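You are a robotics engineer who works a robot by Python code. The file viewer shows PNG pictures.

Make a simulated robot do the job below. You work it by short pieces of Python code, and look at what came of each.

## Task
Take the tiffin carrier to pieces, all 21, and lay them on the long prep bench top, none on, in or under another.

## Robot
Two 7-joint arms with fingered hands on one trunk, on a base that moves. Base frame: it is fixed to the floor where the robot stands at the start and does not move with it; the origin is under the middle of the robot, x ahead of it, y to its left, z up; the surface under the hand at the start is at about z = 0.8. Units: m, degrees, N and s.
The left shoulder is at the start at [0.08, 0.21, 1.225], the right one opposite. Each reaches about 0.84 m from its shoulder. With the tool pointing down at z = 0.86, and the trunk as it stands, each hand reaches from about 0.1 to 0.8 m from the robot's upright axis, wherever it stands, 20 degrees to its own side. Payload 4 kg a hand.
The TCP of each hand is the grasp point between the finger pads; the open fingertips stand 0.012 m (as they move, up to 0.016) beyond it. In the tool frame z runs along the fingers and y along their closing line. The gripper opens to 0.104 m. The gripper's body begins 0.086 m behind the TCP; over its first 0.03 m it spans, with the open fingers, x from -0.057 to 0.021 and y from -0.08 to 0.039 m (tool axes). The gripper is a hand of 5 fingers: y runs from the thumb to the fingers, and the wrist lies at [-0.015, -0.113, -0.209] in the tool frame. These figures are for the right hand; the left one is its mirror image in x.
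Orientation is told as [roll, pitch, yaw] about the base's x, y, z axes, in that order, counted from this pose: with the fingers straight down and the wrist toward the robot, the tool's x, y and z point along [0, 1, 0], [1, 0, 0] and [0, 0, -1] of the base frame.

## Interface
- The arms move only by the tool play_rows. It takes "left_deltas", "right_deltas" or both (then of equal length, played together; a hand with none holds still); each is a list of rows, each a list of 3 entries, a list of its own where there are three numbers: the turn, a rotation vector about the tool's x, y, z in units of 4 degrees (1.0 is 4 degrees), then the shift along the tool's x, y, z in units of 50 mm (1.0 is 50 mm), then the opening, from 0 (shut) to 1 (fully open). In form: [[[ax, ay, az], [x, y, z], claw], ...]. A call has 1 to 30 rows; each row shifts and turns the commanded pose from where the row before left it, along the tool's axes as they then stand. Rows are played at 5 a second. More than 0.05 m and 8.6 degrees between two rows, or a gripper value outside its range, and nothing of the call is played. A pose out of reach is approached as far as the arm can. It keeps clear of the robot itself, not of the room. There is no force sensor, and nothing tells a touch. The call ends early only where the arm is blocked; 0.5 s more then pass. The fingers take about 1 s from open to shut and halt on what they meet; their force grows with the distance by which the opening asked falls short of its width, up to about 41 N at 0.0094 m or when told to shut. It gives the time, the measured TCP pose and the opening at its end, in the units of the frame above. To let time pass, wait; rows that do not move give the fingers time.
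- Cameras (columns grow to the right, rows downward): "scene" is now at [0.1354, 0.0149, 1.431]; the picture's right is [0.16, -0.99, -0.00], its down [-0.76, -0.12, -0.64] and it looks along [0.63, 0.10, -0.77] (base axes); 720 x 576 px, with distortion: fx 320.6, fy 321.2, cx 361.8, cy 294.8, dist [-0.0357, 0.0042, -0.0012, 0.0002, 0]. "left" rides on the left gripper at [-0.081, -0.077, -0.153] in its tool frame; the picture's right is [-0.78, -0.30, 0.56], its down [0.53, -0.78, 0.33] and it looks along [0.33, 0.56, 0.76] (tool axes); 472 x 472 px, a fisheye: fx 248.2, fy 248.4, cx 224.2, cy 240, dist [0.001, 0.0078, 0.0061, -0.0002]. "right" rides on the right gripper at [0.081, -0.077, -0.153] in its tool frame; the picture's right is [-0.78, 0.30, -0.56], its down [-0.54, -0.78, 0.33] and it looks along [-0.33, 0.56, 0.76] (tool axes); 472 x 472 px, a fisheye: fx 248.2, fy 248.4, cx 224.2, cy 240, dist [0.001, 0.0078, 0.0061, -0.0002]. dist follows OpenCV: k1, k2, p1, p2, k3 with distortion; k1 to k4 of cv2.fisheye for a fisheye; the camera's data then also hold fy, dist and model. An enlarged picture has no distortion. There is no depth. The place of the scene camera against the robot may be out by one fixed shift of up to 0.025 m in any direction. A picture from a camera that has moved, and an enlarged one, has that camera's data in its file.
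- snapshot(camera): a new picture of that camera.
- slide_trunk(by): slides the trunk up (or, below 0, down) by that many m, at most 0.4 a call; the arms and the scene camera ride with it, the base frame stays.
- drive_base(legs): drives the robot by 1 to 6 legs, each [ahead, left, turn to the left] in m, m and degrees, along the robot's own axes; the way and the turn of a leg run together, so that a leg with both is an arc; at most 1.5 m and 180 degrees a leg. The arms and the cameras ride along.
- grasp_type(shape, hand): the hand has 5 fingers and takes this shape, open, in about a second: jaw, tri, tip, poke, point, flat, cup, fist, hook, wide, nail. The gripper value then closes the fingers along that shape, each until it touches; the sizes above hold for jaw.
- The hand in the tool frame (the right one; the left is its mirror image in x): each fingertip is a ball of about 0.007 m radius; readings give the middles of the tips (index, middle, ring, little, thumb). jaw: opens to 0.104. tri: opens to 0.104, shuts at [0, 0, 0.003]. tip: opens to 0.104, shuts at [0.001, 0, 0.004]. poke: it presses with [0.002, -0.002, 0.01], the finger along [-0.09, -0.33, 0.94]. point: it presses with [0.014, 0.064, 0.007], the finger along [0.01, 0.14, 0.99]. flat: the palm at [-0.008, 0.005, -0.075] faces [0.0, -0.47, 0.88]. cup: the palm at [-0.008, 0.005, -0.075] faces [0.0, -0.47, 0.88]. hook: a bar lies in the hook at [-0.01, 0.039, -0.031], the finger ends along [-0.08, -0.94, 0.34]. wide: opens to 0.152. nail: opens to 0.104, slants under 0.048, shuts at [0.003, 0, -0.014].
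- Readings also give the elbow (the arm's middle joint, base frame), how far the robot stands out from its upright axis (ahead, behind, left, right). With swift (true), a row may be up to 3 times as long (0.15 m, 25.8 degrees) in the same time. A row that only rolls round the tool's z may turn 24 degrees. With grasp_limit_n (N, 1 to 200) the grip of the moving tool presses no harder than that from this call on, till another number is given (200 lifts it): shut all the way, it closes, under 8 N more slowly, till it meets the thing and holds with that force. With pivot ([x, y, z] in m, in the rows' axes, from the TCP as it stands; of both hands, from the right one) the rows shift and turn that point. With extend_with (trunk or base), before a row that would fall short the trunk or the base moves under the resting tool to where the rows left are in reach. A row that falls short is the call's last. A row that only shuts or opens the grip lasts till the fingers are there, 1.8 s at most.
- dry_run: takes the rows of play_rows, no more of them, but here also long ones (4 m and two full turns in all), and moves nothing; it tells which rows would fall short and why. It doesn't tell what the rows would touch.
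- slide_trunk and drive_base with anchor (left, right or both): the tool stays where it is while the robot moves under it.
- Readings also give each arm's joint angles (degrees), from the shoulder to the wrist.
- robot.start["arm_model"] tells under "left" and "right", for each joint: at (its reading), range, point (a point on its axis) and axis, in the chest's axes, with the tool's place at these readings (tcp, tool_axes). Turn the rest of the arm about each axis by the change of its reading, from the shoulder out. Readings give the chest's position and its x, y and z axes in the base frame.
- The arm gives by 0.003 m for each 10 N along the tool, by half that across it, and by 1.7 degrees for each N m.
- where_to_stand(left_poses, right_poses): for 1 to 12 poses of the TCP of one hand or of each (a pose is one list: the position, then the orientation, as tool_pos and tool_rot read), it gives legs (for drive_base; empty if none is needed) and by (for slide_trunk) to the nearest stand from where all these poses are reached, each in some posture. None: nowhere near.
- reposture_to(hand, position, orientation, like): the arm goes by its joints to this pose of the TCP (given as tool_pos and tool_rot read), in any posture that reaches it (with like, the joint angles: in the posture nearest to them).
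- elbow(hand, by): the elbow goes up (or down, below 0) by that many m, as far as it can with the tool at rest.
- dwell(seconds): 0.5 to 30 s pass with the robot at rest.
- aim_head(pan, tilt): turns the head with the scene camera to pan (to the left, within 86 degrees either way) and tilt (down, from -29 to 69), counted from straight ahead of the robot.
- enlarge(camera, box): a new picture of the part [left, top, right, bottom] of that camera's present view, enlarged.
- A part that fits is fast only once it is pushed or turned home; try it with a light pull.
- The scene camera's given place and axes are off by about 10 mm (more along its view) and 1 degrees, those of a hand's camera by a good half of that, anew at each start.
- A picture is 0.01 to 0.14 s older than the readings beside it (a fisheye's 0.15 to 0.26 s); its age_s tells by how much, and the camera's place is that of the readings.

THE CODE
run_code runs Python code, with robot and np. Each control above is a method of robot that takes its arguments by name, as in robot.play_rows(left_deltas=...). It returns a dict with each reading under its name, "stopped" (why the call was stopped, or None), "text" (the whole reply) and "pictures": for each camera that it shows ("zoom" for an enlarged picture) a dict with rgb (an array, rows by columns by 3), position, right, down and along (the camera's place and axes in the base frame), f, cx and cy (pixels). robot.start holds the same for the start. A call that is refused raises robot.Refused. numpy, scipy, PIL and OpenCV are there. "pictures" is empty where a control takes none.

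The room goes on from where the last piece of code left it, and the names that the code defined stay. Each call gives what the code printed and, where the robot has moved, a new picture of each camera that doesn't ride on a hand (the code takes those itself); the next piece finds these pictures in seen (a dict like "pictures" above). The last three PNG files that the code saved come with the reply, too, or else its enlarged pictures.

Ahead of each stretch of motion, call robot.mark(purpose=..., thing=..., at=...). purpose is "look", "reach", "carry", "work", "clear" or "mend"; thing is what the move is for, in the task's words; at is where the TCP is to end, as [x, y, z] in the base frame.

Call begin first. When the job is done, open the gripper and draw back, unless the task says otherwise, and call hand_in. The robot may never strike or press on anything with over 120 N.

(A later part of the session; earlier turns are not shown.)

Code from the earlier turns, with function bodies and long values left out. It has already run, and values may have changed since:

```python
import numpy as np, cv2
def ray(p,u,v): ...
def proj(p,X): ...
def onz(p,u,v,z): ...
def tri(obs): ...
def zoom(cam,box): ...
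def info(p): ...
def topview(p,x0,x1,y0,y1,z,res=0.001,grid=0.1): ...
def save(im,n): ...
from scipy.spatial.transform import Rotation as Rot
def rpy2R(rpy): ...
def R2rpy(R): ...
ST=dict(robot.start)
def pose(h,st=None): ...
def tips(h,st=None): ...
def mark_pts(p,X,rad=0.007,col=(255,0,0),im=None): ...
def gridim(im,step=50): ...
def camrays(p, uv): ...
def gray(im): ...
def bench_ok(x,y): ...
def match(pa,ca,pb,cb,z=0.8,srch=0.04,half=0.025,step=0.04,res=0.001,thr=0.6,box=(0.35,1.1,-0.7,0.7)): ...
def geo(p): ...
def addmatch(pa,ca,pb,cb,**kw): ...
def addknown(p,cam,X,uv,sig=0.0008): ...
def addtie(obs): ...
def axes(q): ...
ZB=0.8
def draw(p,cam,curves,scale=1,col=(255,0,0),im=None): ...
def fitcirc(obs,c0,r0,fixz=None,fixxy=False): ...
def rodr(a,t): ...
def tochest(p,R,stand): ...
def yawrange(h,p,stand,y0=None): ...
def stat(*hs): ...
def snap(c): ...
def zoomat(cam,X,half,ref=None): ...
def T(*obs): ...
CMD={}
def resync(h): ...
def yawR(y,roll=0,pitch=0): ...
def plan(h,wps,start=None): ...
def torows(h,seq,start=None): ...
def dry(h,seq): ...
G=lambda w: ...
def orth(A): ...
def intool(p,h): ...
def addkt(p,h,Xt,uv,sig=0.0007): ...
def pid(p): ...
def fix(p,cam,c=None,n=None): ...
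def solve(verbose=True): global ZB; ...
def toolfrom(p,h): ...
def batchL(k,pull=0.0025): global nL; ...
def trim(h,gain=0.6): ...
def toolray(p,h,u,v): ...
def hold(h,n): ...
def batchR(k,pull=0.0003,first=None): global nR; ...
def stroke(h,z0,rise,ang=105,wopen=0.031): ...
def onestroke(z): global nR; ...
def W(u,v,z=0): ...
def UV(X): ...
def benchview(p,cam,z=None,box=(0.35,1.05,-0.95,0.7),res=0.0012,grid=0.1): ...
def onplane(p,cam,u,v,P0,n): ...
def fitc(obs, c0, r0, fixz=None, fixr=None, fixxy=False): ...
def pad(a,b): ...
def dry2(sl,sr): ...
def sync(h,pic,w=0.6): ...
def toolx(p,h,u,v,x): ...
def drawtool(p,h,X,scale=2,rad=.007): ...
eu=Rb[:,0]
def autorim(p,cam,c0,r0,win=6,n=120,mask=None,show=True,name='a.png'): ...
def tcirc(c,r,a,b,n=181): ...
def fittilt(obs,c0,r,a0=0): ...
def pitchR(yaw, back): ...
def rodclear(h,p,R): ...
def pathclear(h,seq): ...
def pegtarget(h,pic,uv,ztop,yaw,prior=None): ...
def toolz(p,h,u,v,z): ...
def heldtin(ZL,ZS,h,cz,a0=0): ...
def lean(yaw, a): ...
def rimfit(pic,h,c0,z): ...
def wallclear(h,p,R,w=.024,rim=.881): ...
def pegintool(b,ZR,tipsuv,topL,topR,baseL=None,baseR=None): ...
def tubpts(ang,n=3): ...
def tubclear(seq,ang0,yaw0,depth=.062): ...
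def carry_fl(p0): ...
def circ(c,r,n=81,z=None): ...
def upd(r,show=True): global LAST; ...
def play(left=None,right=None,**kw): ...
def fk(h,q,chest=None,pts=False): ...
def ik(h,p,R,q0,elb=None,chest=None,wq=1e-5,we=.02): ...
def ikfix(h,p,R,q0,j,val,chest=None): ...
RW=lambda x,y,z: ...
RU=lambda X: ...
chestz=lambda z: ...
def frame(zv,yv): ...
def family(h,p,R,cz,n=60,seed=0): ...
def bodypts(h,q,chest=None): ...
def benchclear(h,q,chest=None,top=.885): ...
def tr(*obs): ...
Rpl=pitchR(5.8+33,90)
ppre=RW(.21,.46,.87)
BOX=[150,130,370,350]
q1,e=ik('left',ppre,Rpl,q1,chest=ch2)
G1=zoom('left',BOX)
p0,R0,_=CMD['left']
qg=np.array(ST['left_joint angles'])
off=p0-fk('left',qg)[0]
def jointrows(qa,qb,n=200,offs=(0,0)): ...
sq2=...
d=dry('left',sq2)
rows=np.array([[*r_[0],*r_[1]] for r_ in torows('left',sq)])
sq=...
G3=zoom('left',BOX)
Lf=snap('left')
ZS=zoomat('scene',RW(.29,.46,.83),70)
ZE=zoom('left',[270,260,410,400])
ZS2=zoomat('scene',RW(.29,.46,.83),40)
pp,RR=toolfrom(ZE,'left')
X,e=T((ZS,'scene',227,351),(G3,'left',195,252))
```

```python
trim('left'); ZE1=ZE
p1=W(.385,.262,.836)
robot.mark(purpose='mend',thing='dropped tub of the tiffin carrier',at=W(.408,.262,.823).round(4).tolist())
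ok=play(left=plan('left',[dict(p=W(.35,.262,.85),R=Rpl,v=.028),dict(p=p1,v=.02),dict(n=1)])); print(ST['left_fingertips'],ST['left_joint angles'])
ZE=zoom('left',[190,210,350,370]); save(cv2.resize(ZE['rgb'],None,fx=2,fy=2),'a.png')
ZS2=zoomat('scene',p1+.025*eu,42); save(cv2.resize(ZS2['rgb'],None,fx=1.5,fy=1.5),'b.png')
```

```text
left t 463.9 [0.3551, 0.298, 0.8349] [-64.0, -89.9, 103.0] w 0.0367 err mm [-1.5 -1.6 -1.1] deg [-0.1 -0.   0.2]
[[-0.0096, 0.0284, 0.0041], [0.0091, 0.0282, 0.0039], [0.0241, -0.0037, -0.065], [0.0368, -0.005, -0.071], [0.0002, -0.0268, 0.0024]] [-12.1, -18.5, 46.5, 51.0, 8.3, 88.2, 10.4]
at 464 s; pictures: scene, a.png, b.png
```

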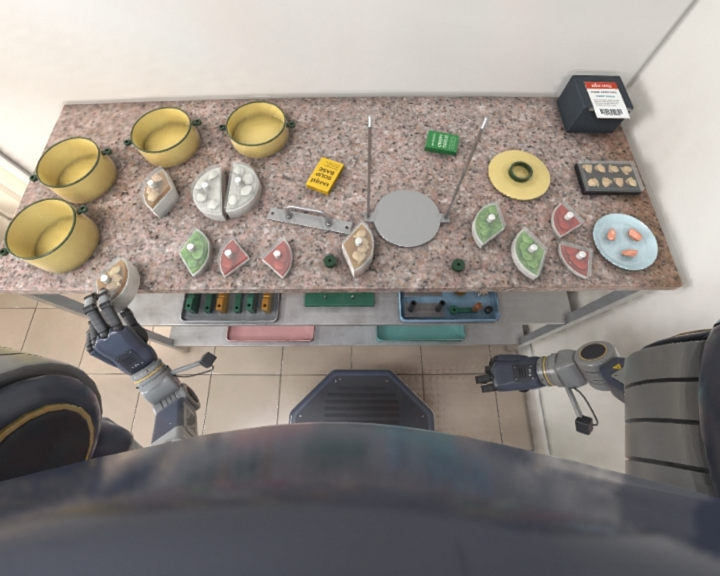

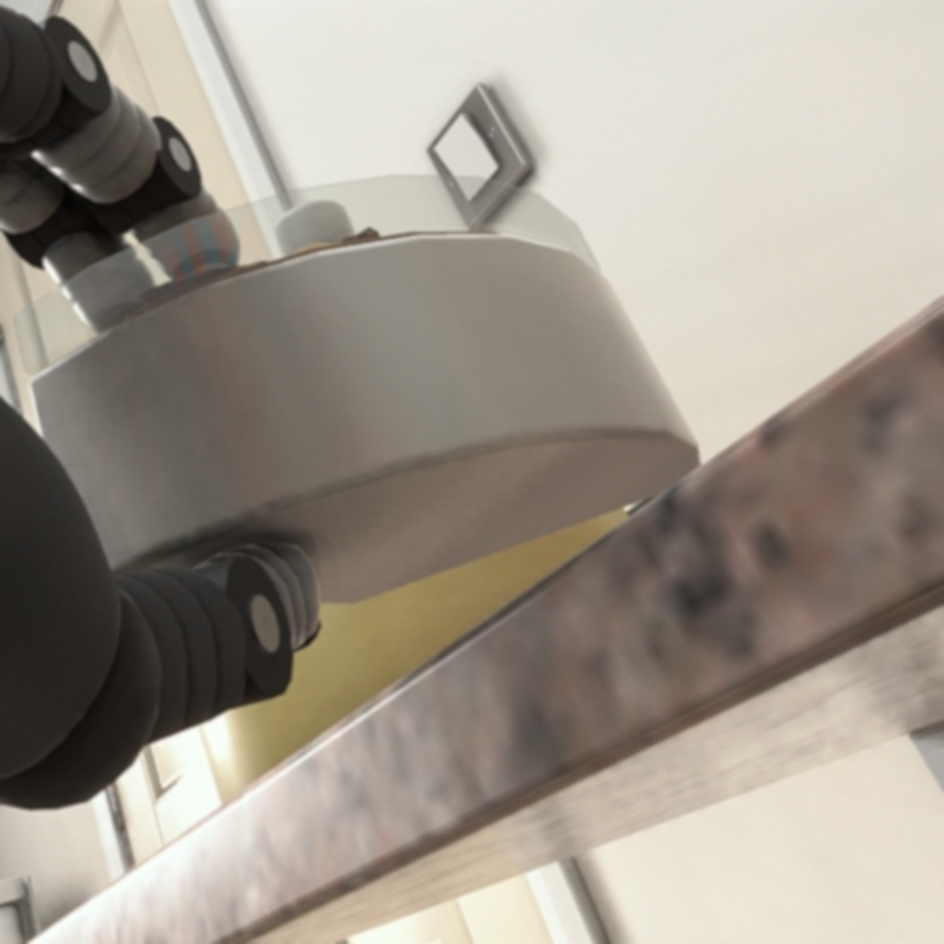

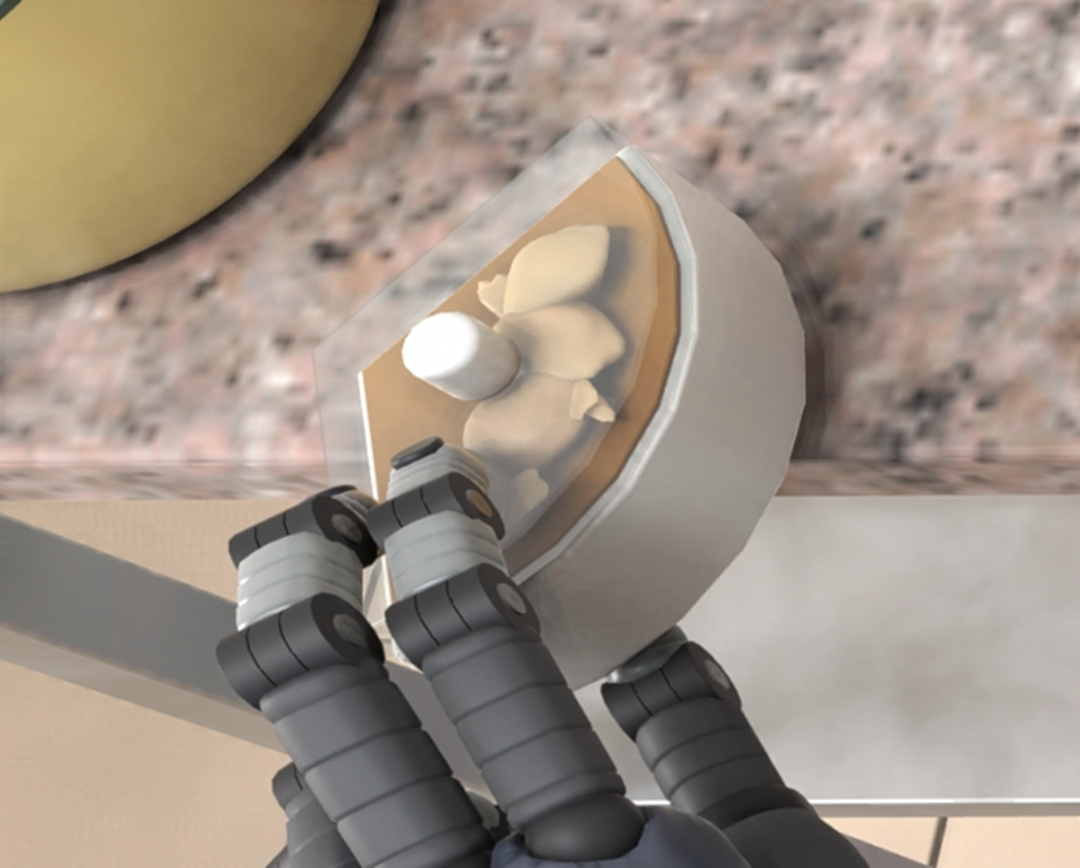

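```python
pp,RR=toolfrom(ZE,'left'); print('tcp',UV(pp),UV(toolfrom(ZS2 and ZE,'left')[0]),UV(pose('left')[0]))
for a,b in(((377,134),(385,272.5)),((338,149),(350,294)),((376,94),(386,216))):
    X,e=T((ZE1,'left',*a),(ZE,'left',*b)); print('mark',UV(X).round(4),e)
def onu(pic,cam,px,py,u):
    o_,d_=ray(fix(pic,cam),px,py); return UV(o_+d_*(u-o_@eu)/(d_@eu))
for u in(.416,.42,.424):
    print(u,[onu(ZE1,'left',*a,u)[1:].round(4).tolist() for a in((234,151),(340,102),(472,42))],[onu(ZE,'left',*a,u)[1:].round(4).tolist() for a in((115,400),(313,257),(472,148))])
# thumb pin in scene vs. hand camera
Xp=toolx(ZE,'left',132.5,311,-.0085); print('thumb pin tool',Xp,UV(pp+RR@Xp)); print('scene',UV(onz(fix(ZS2,'scene'),711/1.5,671/1.5,(pp+RR@Xp)[2])))
print('edge scene',UV(onz(fix(ZS2,'scene'),900/1.5,460/1.5,ZB)))
X,e=T((ZS2,'scene',442/1.5,346/1.5),(ZE,'left',156,106)); print('peg',UV(X),RR.T@(X-pp),e)
```

```text
tcp [0.3835 0.2628 0.8362] [0.3835 0.2628 0.8362] [0.3834 0.2606 0.8349]
mark [0.4247 0.2146 0.7904] [0.0017, 0.0017]
mark [0.4262 0.229  0.7906] [0.0016, 0.0016]
mark [0.4266 0.2073 0.8009] [0.0016, 0.0016]
0.416 [[0.256, 0.8041], [0.2116, 0.8038], [0.1731, 0.8034]] [[0.3565, 0.7984], [0.2256, 0.7989], [0.1755, 0.7982]]
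0.42 [[0.2589, 0.8043], [0.2136, 0.804], [0.1744, 0.8036]] [[0.3647, 0.7996], [0.2295, 0.8], [0.1776, 0.7993]]
0.424 [[0.2619, 0.8045], [0.2156, 0.8042], [0.1756, 0.8037]] [[0.3729, 0.8007], [0.2333, 0.8011], [0.1798, 0.8004]]
thumb pin tool [-0.0085 -0.0354 -0.0172] [0.3738 0.2461 0.8009]
scene [0.373  0.2449 0.8009]
edge scene [0.4183 0.216  0.8025]
peg [0.4153 0.2576 0.8699] [-0.0218  0.0337  0.0237] [0.0004, 0.0004]
at 464 s; pictures: none, as the robot has not moved
```

```python
c=CMD['left'][0].copy()
ok=play(left=plan('left',[dict(p=c+.022*eu+[0,0,-.007],v=.012),dict(p=c+.022*eu+[0,0,-.013],v=.004),dict(n=1)])); print(ST['left_fingertips'])
ZE=zoom('left',[190,210,350,370]); save(cv2.resize(ZE['rgb'],None,fx=2,fy=2),'a.png')
ZS2=zoomat('scene',p1+.04*eu,42); save(cv2.resize(ZS2['rgb'],None,fx=1.5,fy=1.5),'b.png')
```

```text
left t 464.9 [0.3781, 0.3026, 0.8229] [-92.3, -89.9, 131.2] w 0.0369 err mm [-0.3  0.8 -0.1] deg [-0.1 -0.1  0.1]
[[-0.0076, 0.028, 0.0036], [0.0091, 0.0282, 0.0039], [0.0241, -0.0037, -0.065], [0.0368, -0.005, -0.071], [-0.0011, -0.0274, 0.0026]]
at 465 s; pictures: scene, a.png, b.png
```

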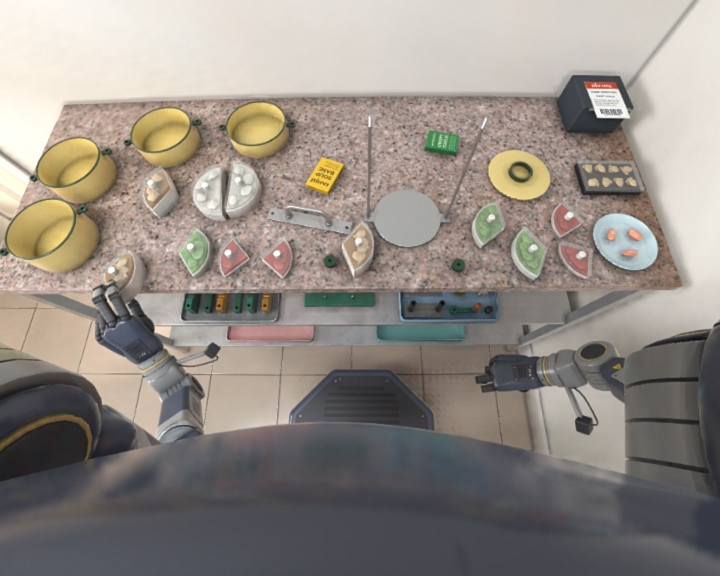

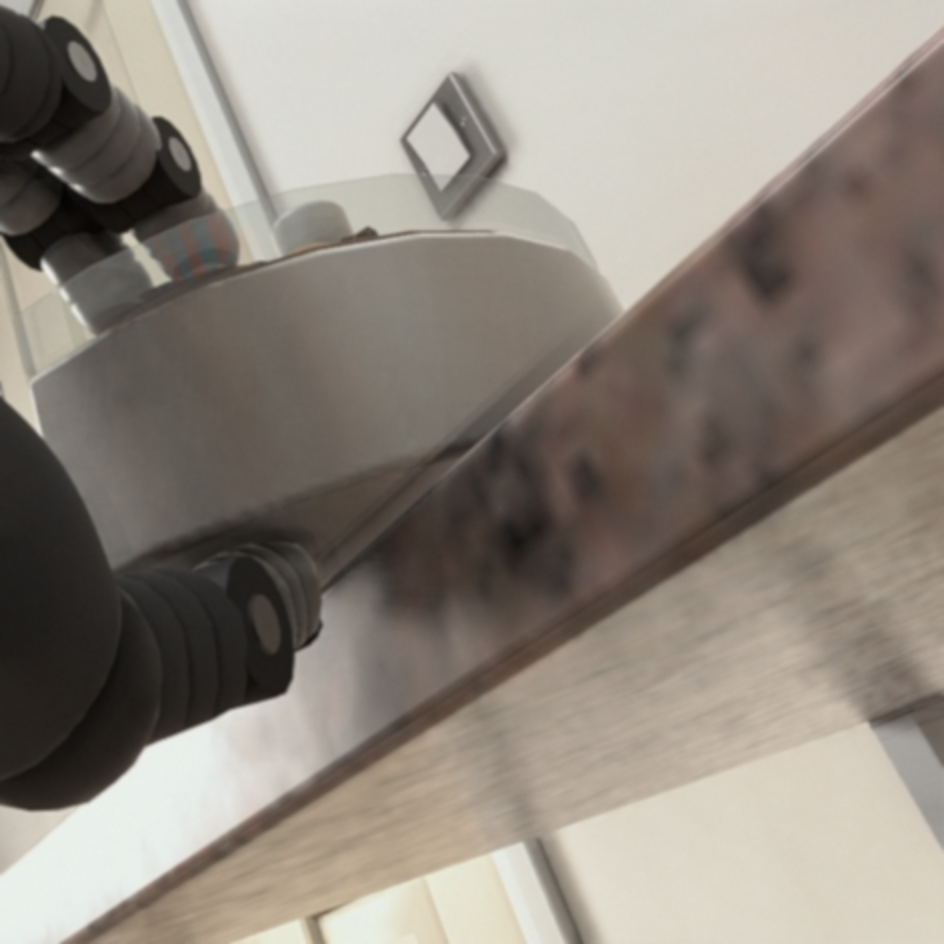

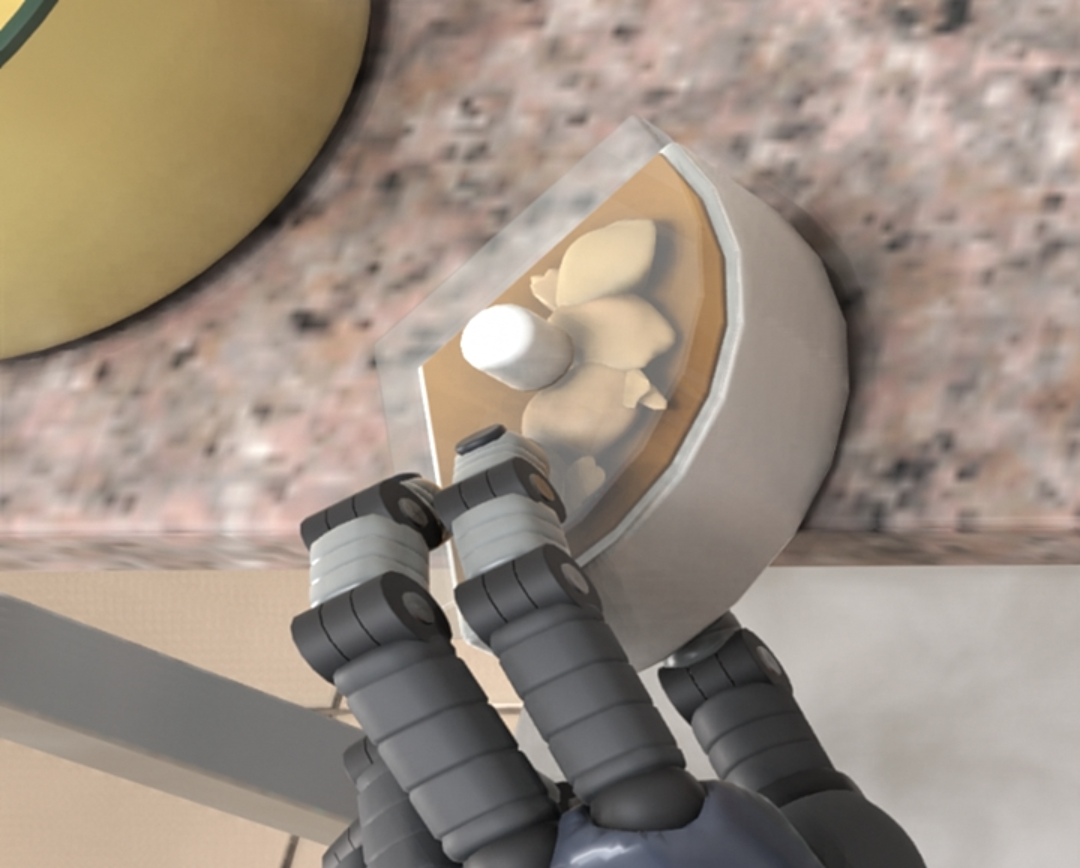

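```python
c=CMD['left'][0].copy(); Rpu=pitchR(9,55)
sq=plan('left',[dict(g=G(.039),n=1),dict(g=G(.048),n=2),dict(g=G(.066),n=1),dict(p=c-.04*eu,v=.02),dict(p=W(.355,.262,.828),R=Rpu,g=G(.02)),dict(n=1,g=G(.002))])
print(len(sq)); d=dry('left',sq+plan('left',[dict(p=W(.47,.258,.826))],start=sq[-1]))
robot.mark(purpose='mend',thing='dropped tub of the tiffin carrier',at=sq[-1][0].round(4).tolist())
ok=play(left=sq[:6])
ZS2=zoomat('scene',p1+.04*eu,42); save(cv2.resize(ZS2['rgb'],None,fx=1.5,fy=1.5),'b.png')
ZE=zoom('left',[190,180,350,340]); save(cv2.resize(ZE['rgb'],None,fx=2,fy=2),'a.png')
```

```text
13
every row is in reach
left fingertips at the last pose, as now bent (base frame): [[0.461, 0.3, 0.847], [0.459, 0.316, 0.847], [0.382, 0.32, 0.86], [0.375, 0.331, 0.863], [0.429, 0.301, 0.803]]
left t 467.2 [0.3386, 0.2968, 0.8222] [-97.6, -89.8, 136.4] w 0.0663 err mm [-0.  -0.9 -0.8] deg [-0.1 -0.1  0. ]
at 467 s; pictures: scene, b.png, a.png
```

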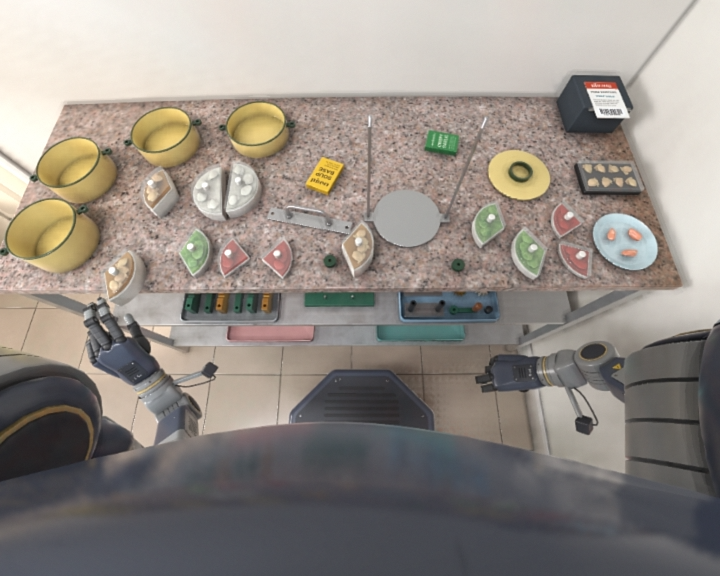

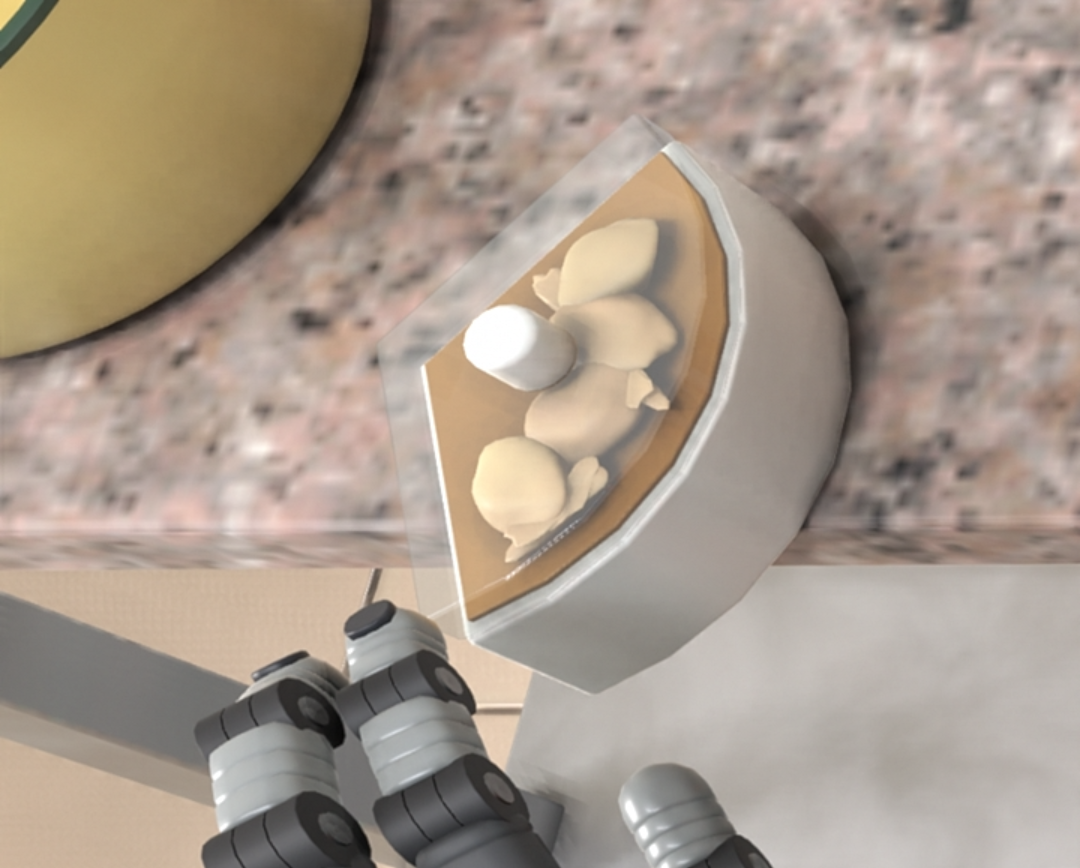

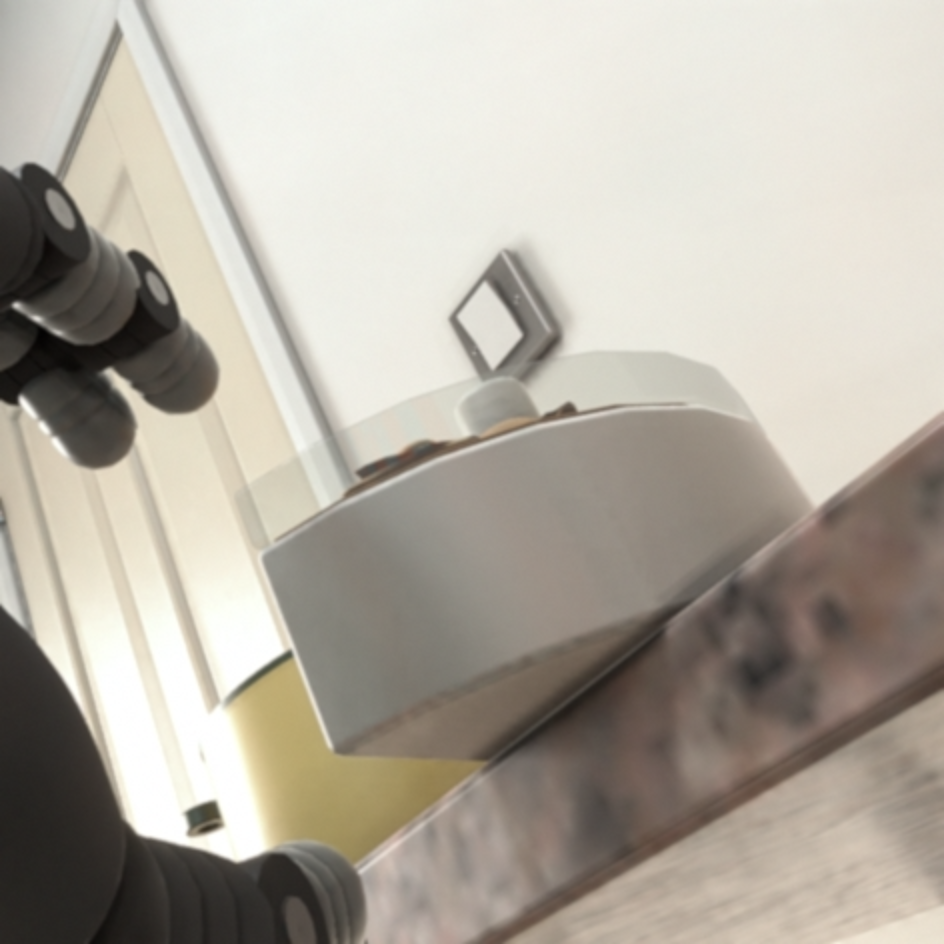

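```python
Kc,e=T((ZS2,'scene',596/1.5,694/1.5),(ZE,'left',166.5,377.5)); print('corner',UV(Kc),e)
Pk,e=T((ZS2,'scene',502/1.5,340/1.5),(ZE,'left',247,194)); print('peg',UV(Pk),e)
dirv=(Pk-Kc)*[1,1,0]; dirv/=np.linalg.norm(dirv); yawp=np.degrees(np.arctan2(dirv[1],dirv[0])); print(yawp)
Rpu=pitchR(yawp,55); ps=np.r_[(Kc-.028*dirv)[:2],.8255]; print(UV(ps))
trim('left'); c=CMD['left'][0].copy()
sq=plan('left',[dict(p=c-.008*eu,R=pitchR(33,83),g=G(.06)),dict(p=ps,R=Rpu,g=G(.002)),dict(n=1)])
d=dry('left',sq+plan('left',[dict(dp=.08*dirv)],start=sq[-1]))
robot.mark(purpose='mend',thing='dropped tub of the tiffin carrier',at=ps.round(4).tolist())
ok=play(left=sq); print(ST['left_fingertips'],RU(np.array(ST['left_elbow'])))
ZS3=zoomat('scene',p1+.02*eu,42); save(cv2.resize(ZS3['rgb'],None,fx=1.5,fy=1.5),'b.png')
ZE3=zoom('left',[170,190,350,370]); save(cv2.resize(ZE3['rgb'],None,fx=2,fy=2),'a.png')
```

```text
corner [0.3825 0.2661 0.8021] [0.0003, 0.0003]
peg [0.436  0.2567 0.8586] [0.0005, 0.0005]
-4.15499962594806
[0.3549 0.2709 0.8255]
every row is in reach
left fingertips at the last pose, as now bent (base frame): [[0.43, 0.29, 0.857], [0.432, 0.307, 0.857], [0.358, 0.329, 0.852], [0.352, 0.34, 0.855], [0.383, 0.302, 0.79]]
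left t 469.5 [0.3257, 0.3071, 0.8265] [-0.2, -55.0, -4.1] w 0.0086 err mm [-0.   1.7  1. ] deg [-0.1  0.  -0.1]
[[-0.0085, 0.0069, 0.0041], [0.0089, 0.0114, 0.0038], [0.0248, -0.0074, -0.0547], [0.0364, -0.0076, -0.0606], [-0.0008, -0.0127, 0.0026]] [-0.1155  0.3652  1.0585]
at 470 s; pictures: scene, b.png, a.png
```

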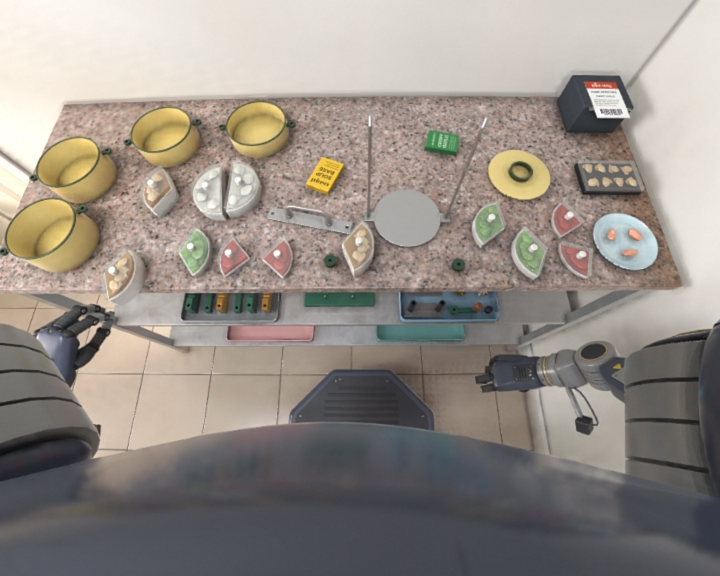

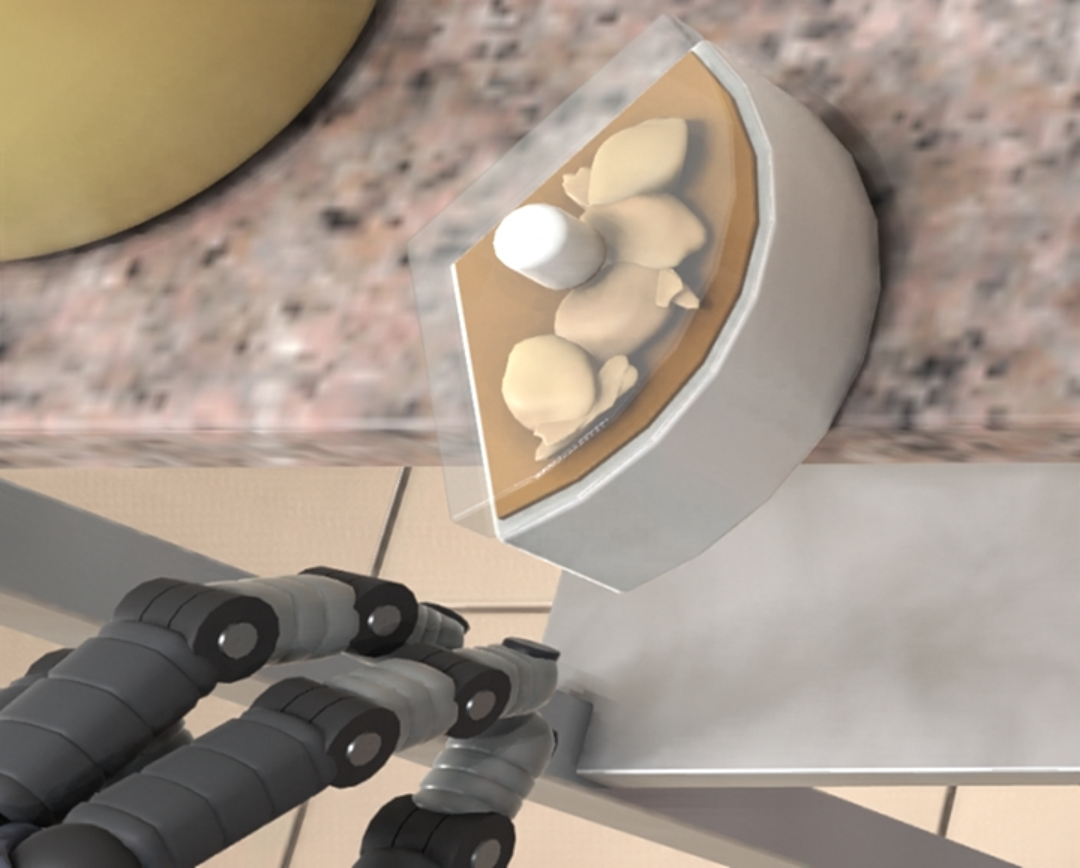

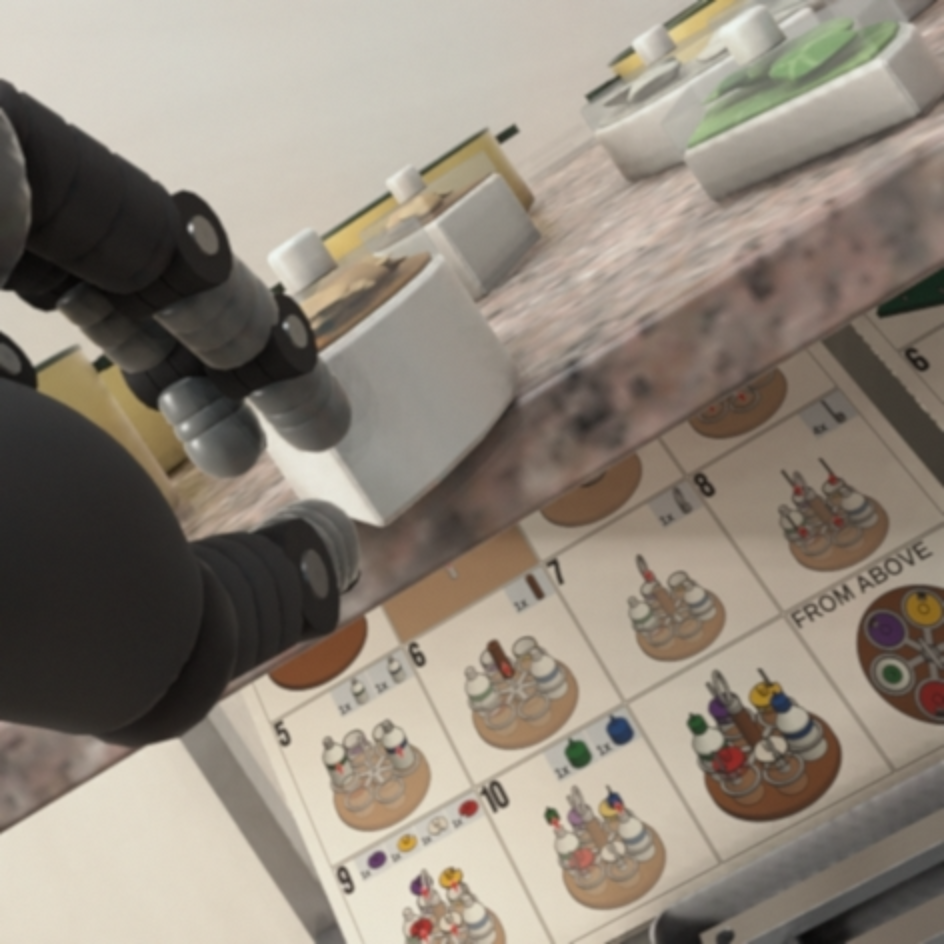

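```python
c=CMD['left'][0].copy(); c2=c+[0,-.0005,.0025]; pe=c2+.087*dirv
robot.mark(purpose='mend',thing='dropped tub of the tiffin carrier',at=pe.round(4).tolist())
ok=play(left=plan('left',[dict(p=c2+.016*dirv,g=0,v=.016),dict(p=c2+.026*dirv,v=.006),dict(p=pe,v=.012)]),grasp_limit_n=10); print(ST['left_fingertips'])
ZS3=zoomat('scene',W(.50,.25,.83),62); save(cv2.resize(ZS3['rgb'],None,fx=1.5,fy=1.5),'b.png')
ZE3=zoom('left',[170,190,350,370]); save(cv2.resize(ZE3['rgb'],None,fx=2,fy=2),'a.png')
```

```text
left t 472.1 [0.4127, 0.2994, 0.83] [-0.1, -55.1, -4.0] w 0.0 err mm [0.2 0.8 2. ] deg [-0.1 -0.1  0.1]
[[-0.0082, 0.0026, 0.0044], [0.0091, 0.0032, 0.0037], [0.025, -0.0048, -0.0643], [0.037, -0.006, -0.069], [0.0001, -0.0048, 0.0017]]
at 472 s; pictures: scene, b.png, a.png
```

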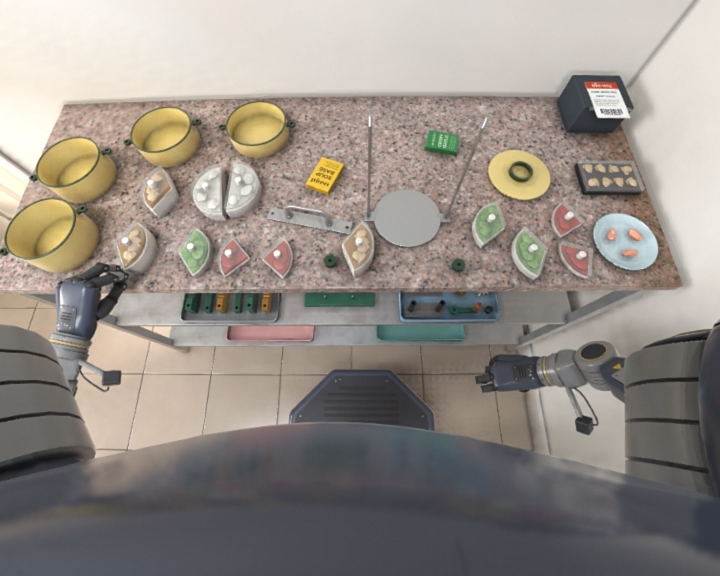

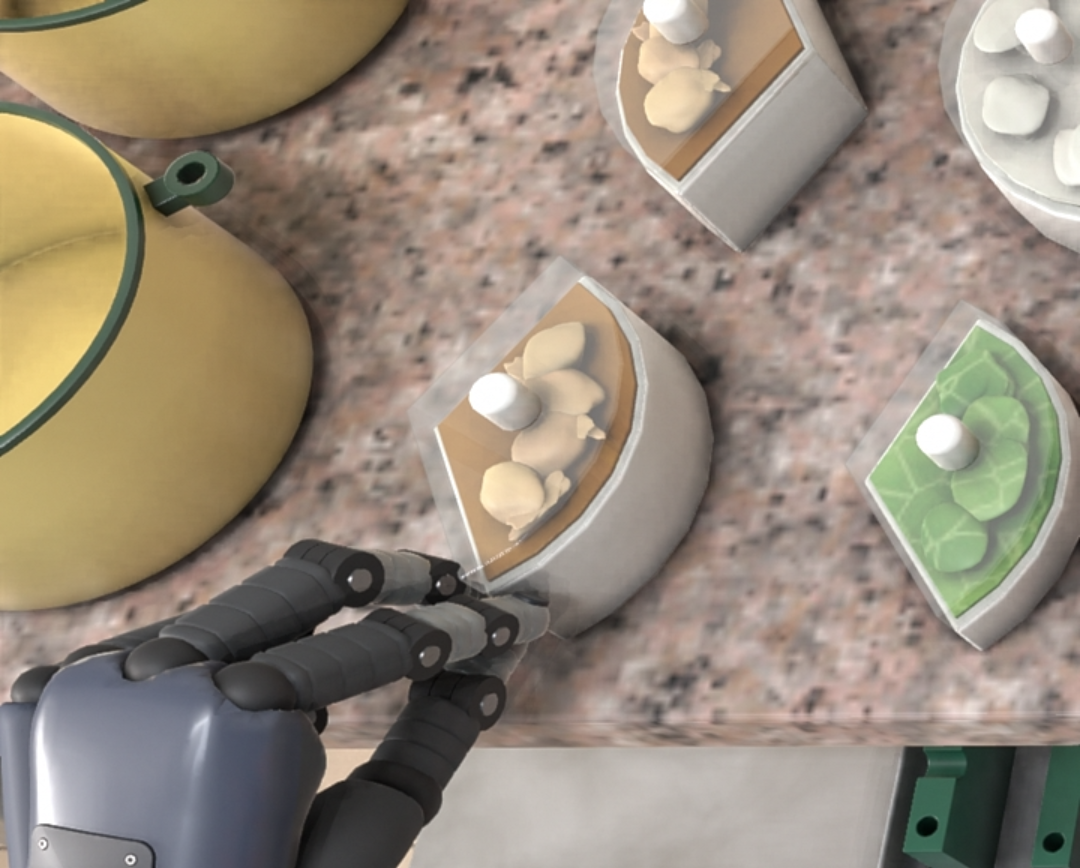

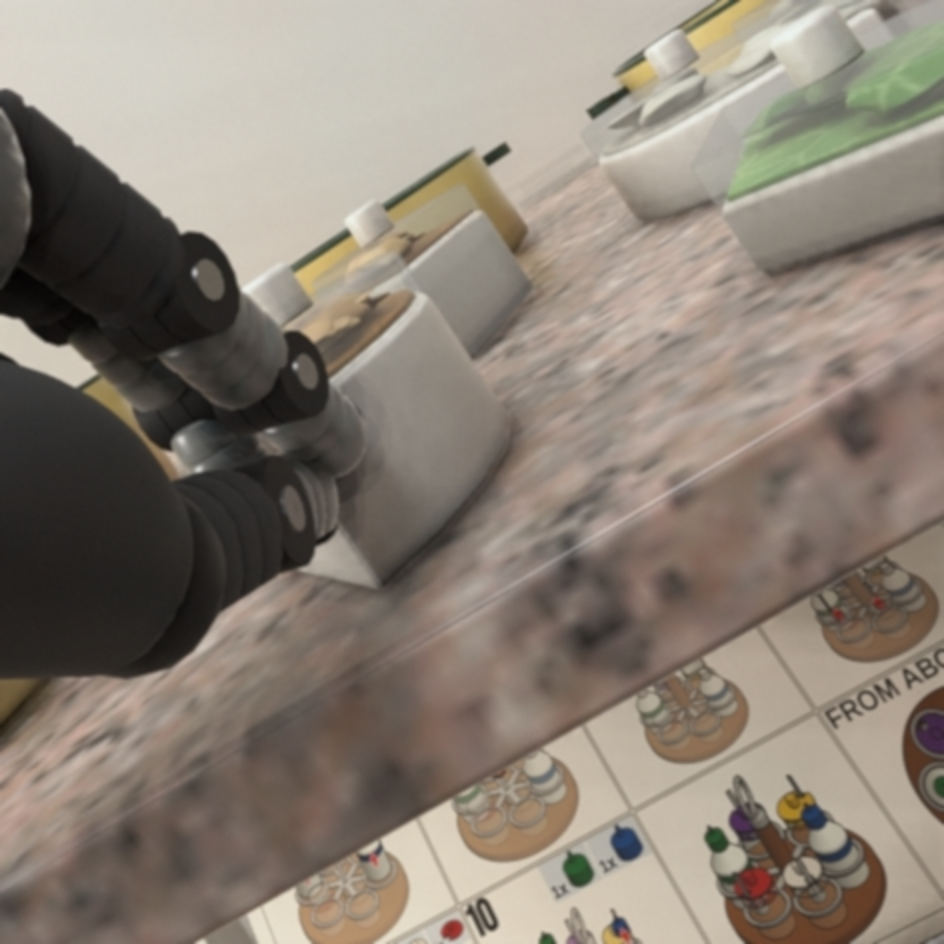

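```python
c=CMD['left'][0].copy(); pe=W(.31,.28,.865)
sl=plan('left',[dict(p=c-.035*dirv+[0,0,.008],v=.02),dict(p=W(.36,.27,.855),g=.35,v=.03),dict(p=pe,g=1.0,v=.02),dict(n=1)])
sr=plan('right',[dict(g=1.0,n=len(sl))])
dry('left',sl)
robot.mark(purpose='clear',thing='tiffin carrier pieces',at=pe.round(4).tolist())
ok=play(left=sl,right=sr)
A=zoom('scene',[0,85,280,309]); B=zoom('scene',[220,85,500,309]); C=zoom('scene',[420,65,700,289])
for im,n in((A,'a'),(B,'b'),(C,'c')): save(cv2.resize(im['rgb'],None,fx=1.5,fy=1.5,interpolation=cv2.INTER_CUBIC),n+'.png')
```

```text
every row is in reach
left fingertips at the last pose, as now bent (base frame): [[0.283, 0.301, 0.865], [0.286, 0.319, 0.866], [0.226, 0.339, 0.898], [0.222, 0.352, 0.9], [0.278, 0.31, 0.86]]
left t 479.4 [0.2781, 0.3103, 0.8657] [-0.1, -55.1, -4.0] w 0.0965 err mm [-2.   0.4  0.7] deg [-0.1 -0.1  0.1]
right t 479.4 [0.3046, -0.5018, 0.6131] [-0.3, -0.1, 95.6] w 0.0988 err mm [-1.4 -0.1 -0.4] deg [-0.1 -0.   0. ]
at 480 s; pictures: scene, a.png, b.png, c.png
```

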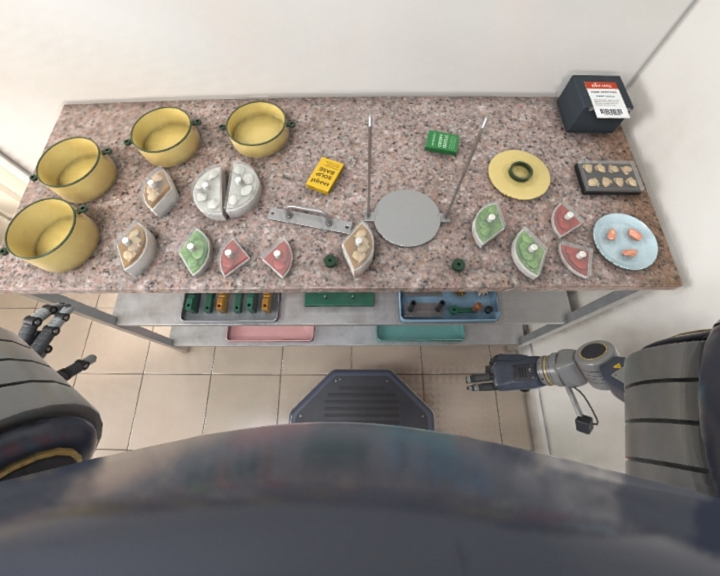

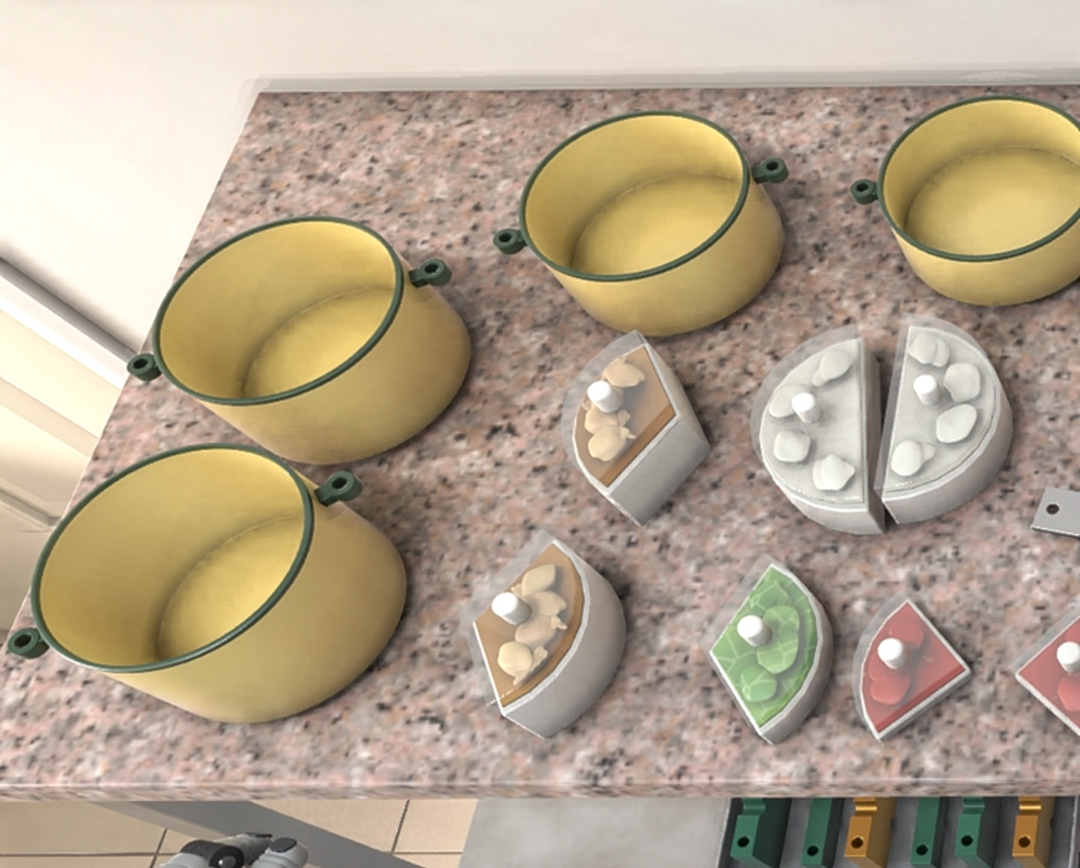

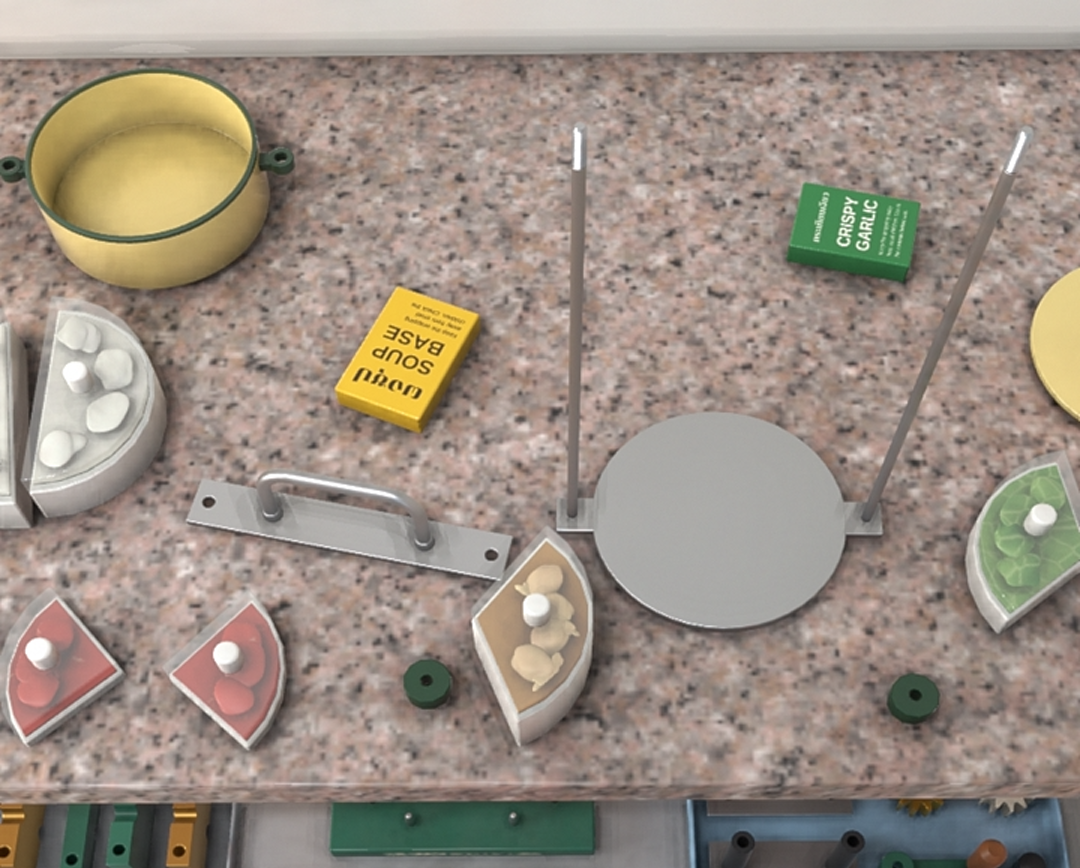

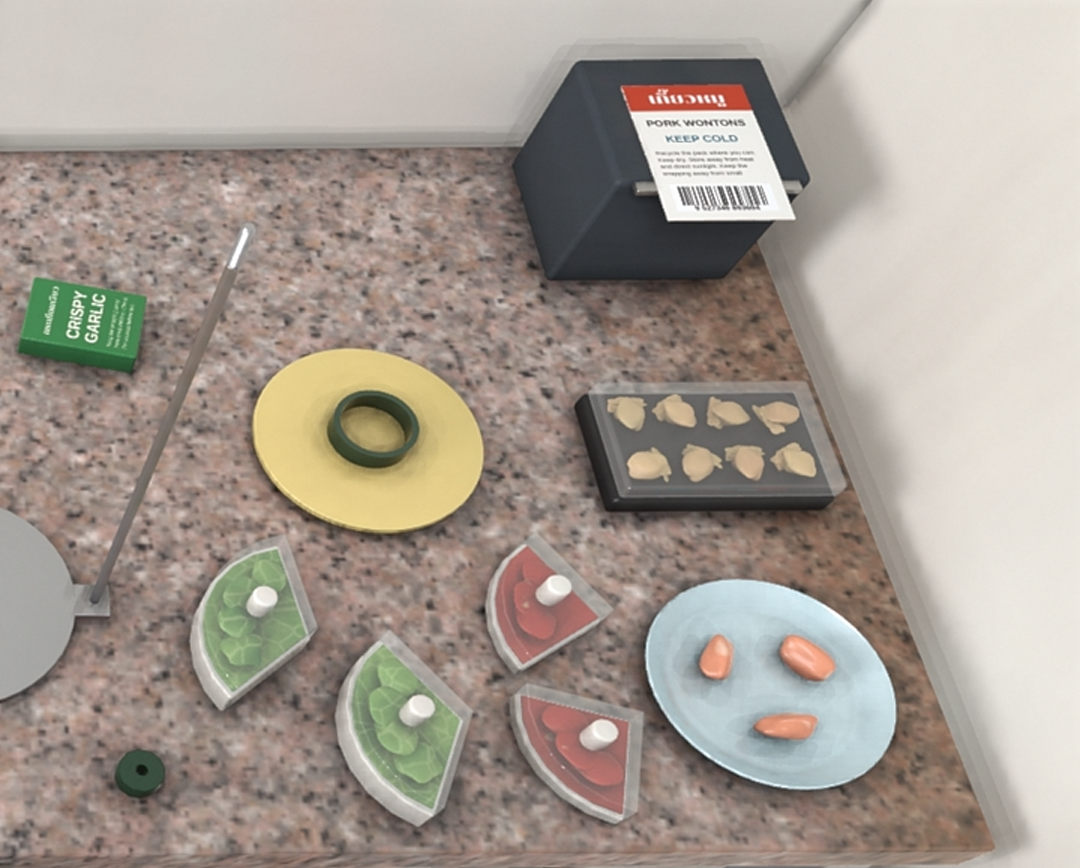

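```python
f=lambda pic,u,v,z: UV(onz(fix(pic,'scene'),u/1.5,v/1.5,z))[:2]
tub=[f(B,547,527,.8465),f(B,472,618,.8465),f(B,516,713,.8465)]; print('tub top corners',np.round(tub,3))
bar=[f(B,512,539,.806),f(B,502,578,.806)]; fr=[f(B,557,530,.8055),f(B,594,531,.8055),f(B,612,575,.8055)]
def dseg(p,a,b): t=np.clip((p-a)@(b-a)/((b-a)@(b-a)),0,1); return np.linalg.norm(p-a-t*(b-a))
print('bar',np.round(bar,3),[round(dseg(p,tub[0],tub[1]),3) for p in bar]); print('frame',np.round(fr,3),[round(np.linalg.norm(p-tub[0]),3) for p in fr])
H=zoomat('scene',W(.65,.085,.82),36); save(H['rgb'],'a.png'); D=zoomat('scene',W(.53,-.215,.82),40); save(D['rgb'],'b.png')
```

```text
tub top corners [[ 0.55  -0.216]
 [ 0.495 -0.178]
 [ 0.442 -0.201]]
bar [[ 0.569 -0.196]
 [ 0.544 -0.191]] [np.float64(0.028), np.float64(0.017)]
frame [[ 0.575 -0.222]
 [ 0.575 -0.243]
 [ 0.546 -0.252]] [np.float64(0.026), np.float64(0.036), np.float64(0.036)]
at 482 s; pictures: a.png, b.png
```

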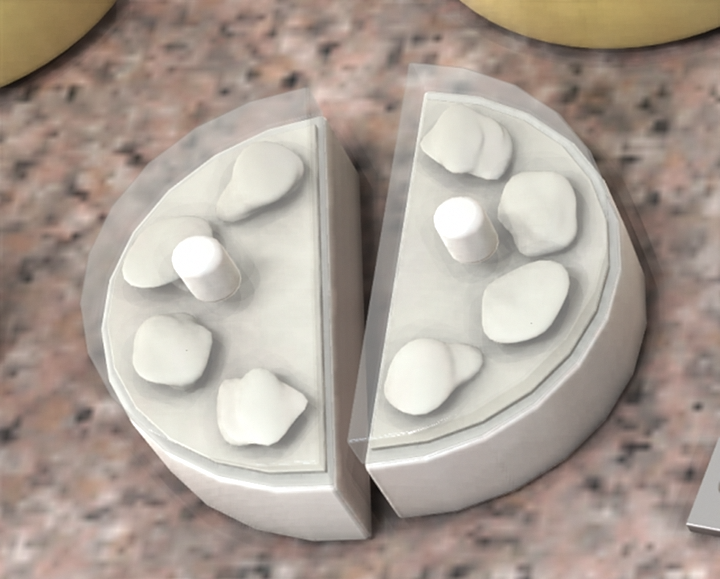

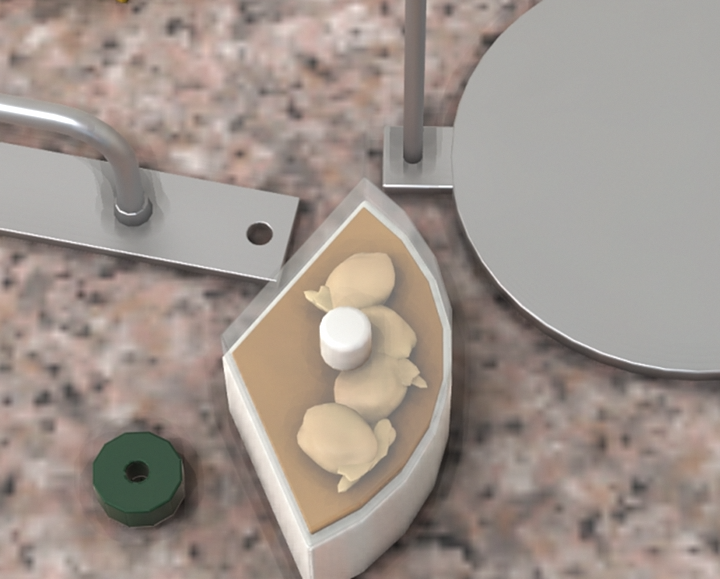

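Request:
hand_in()

```text
Handed in.
```

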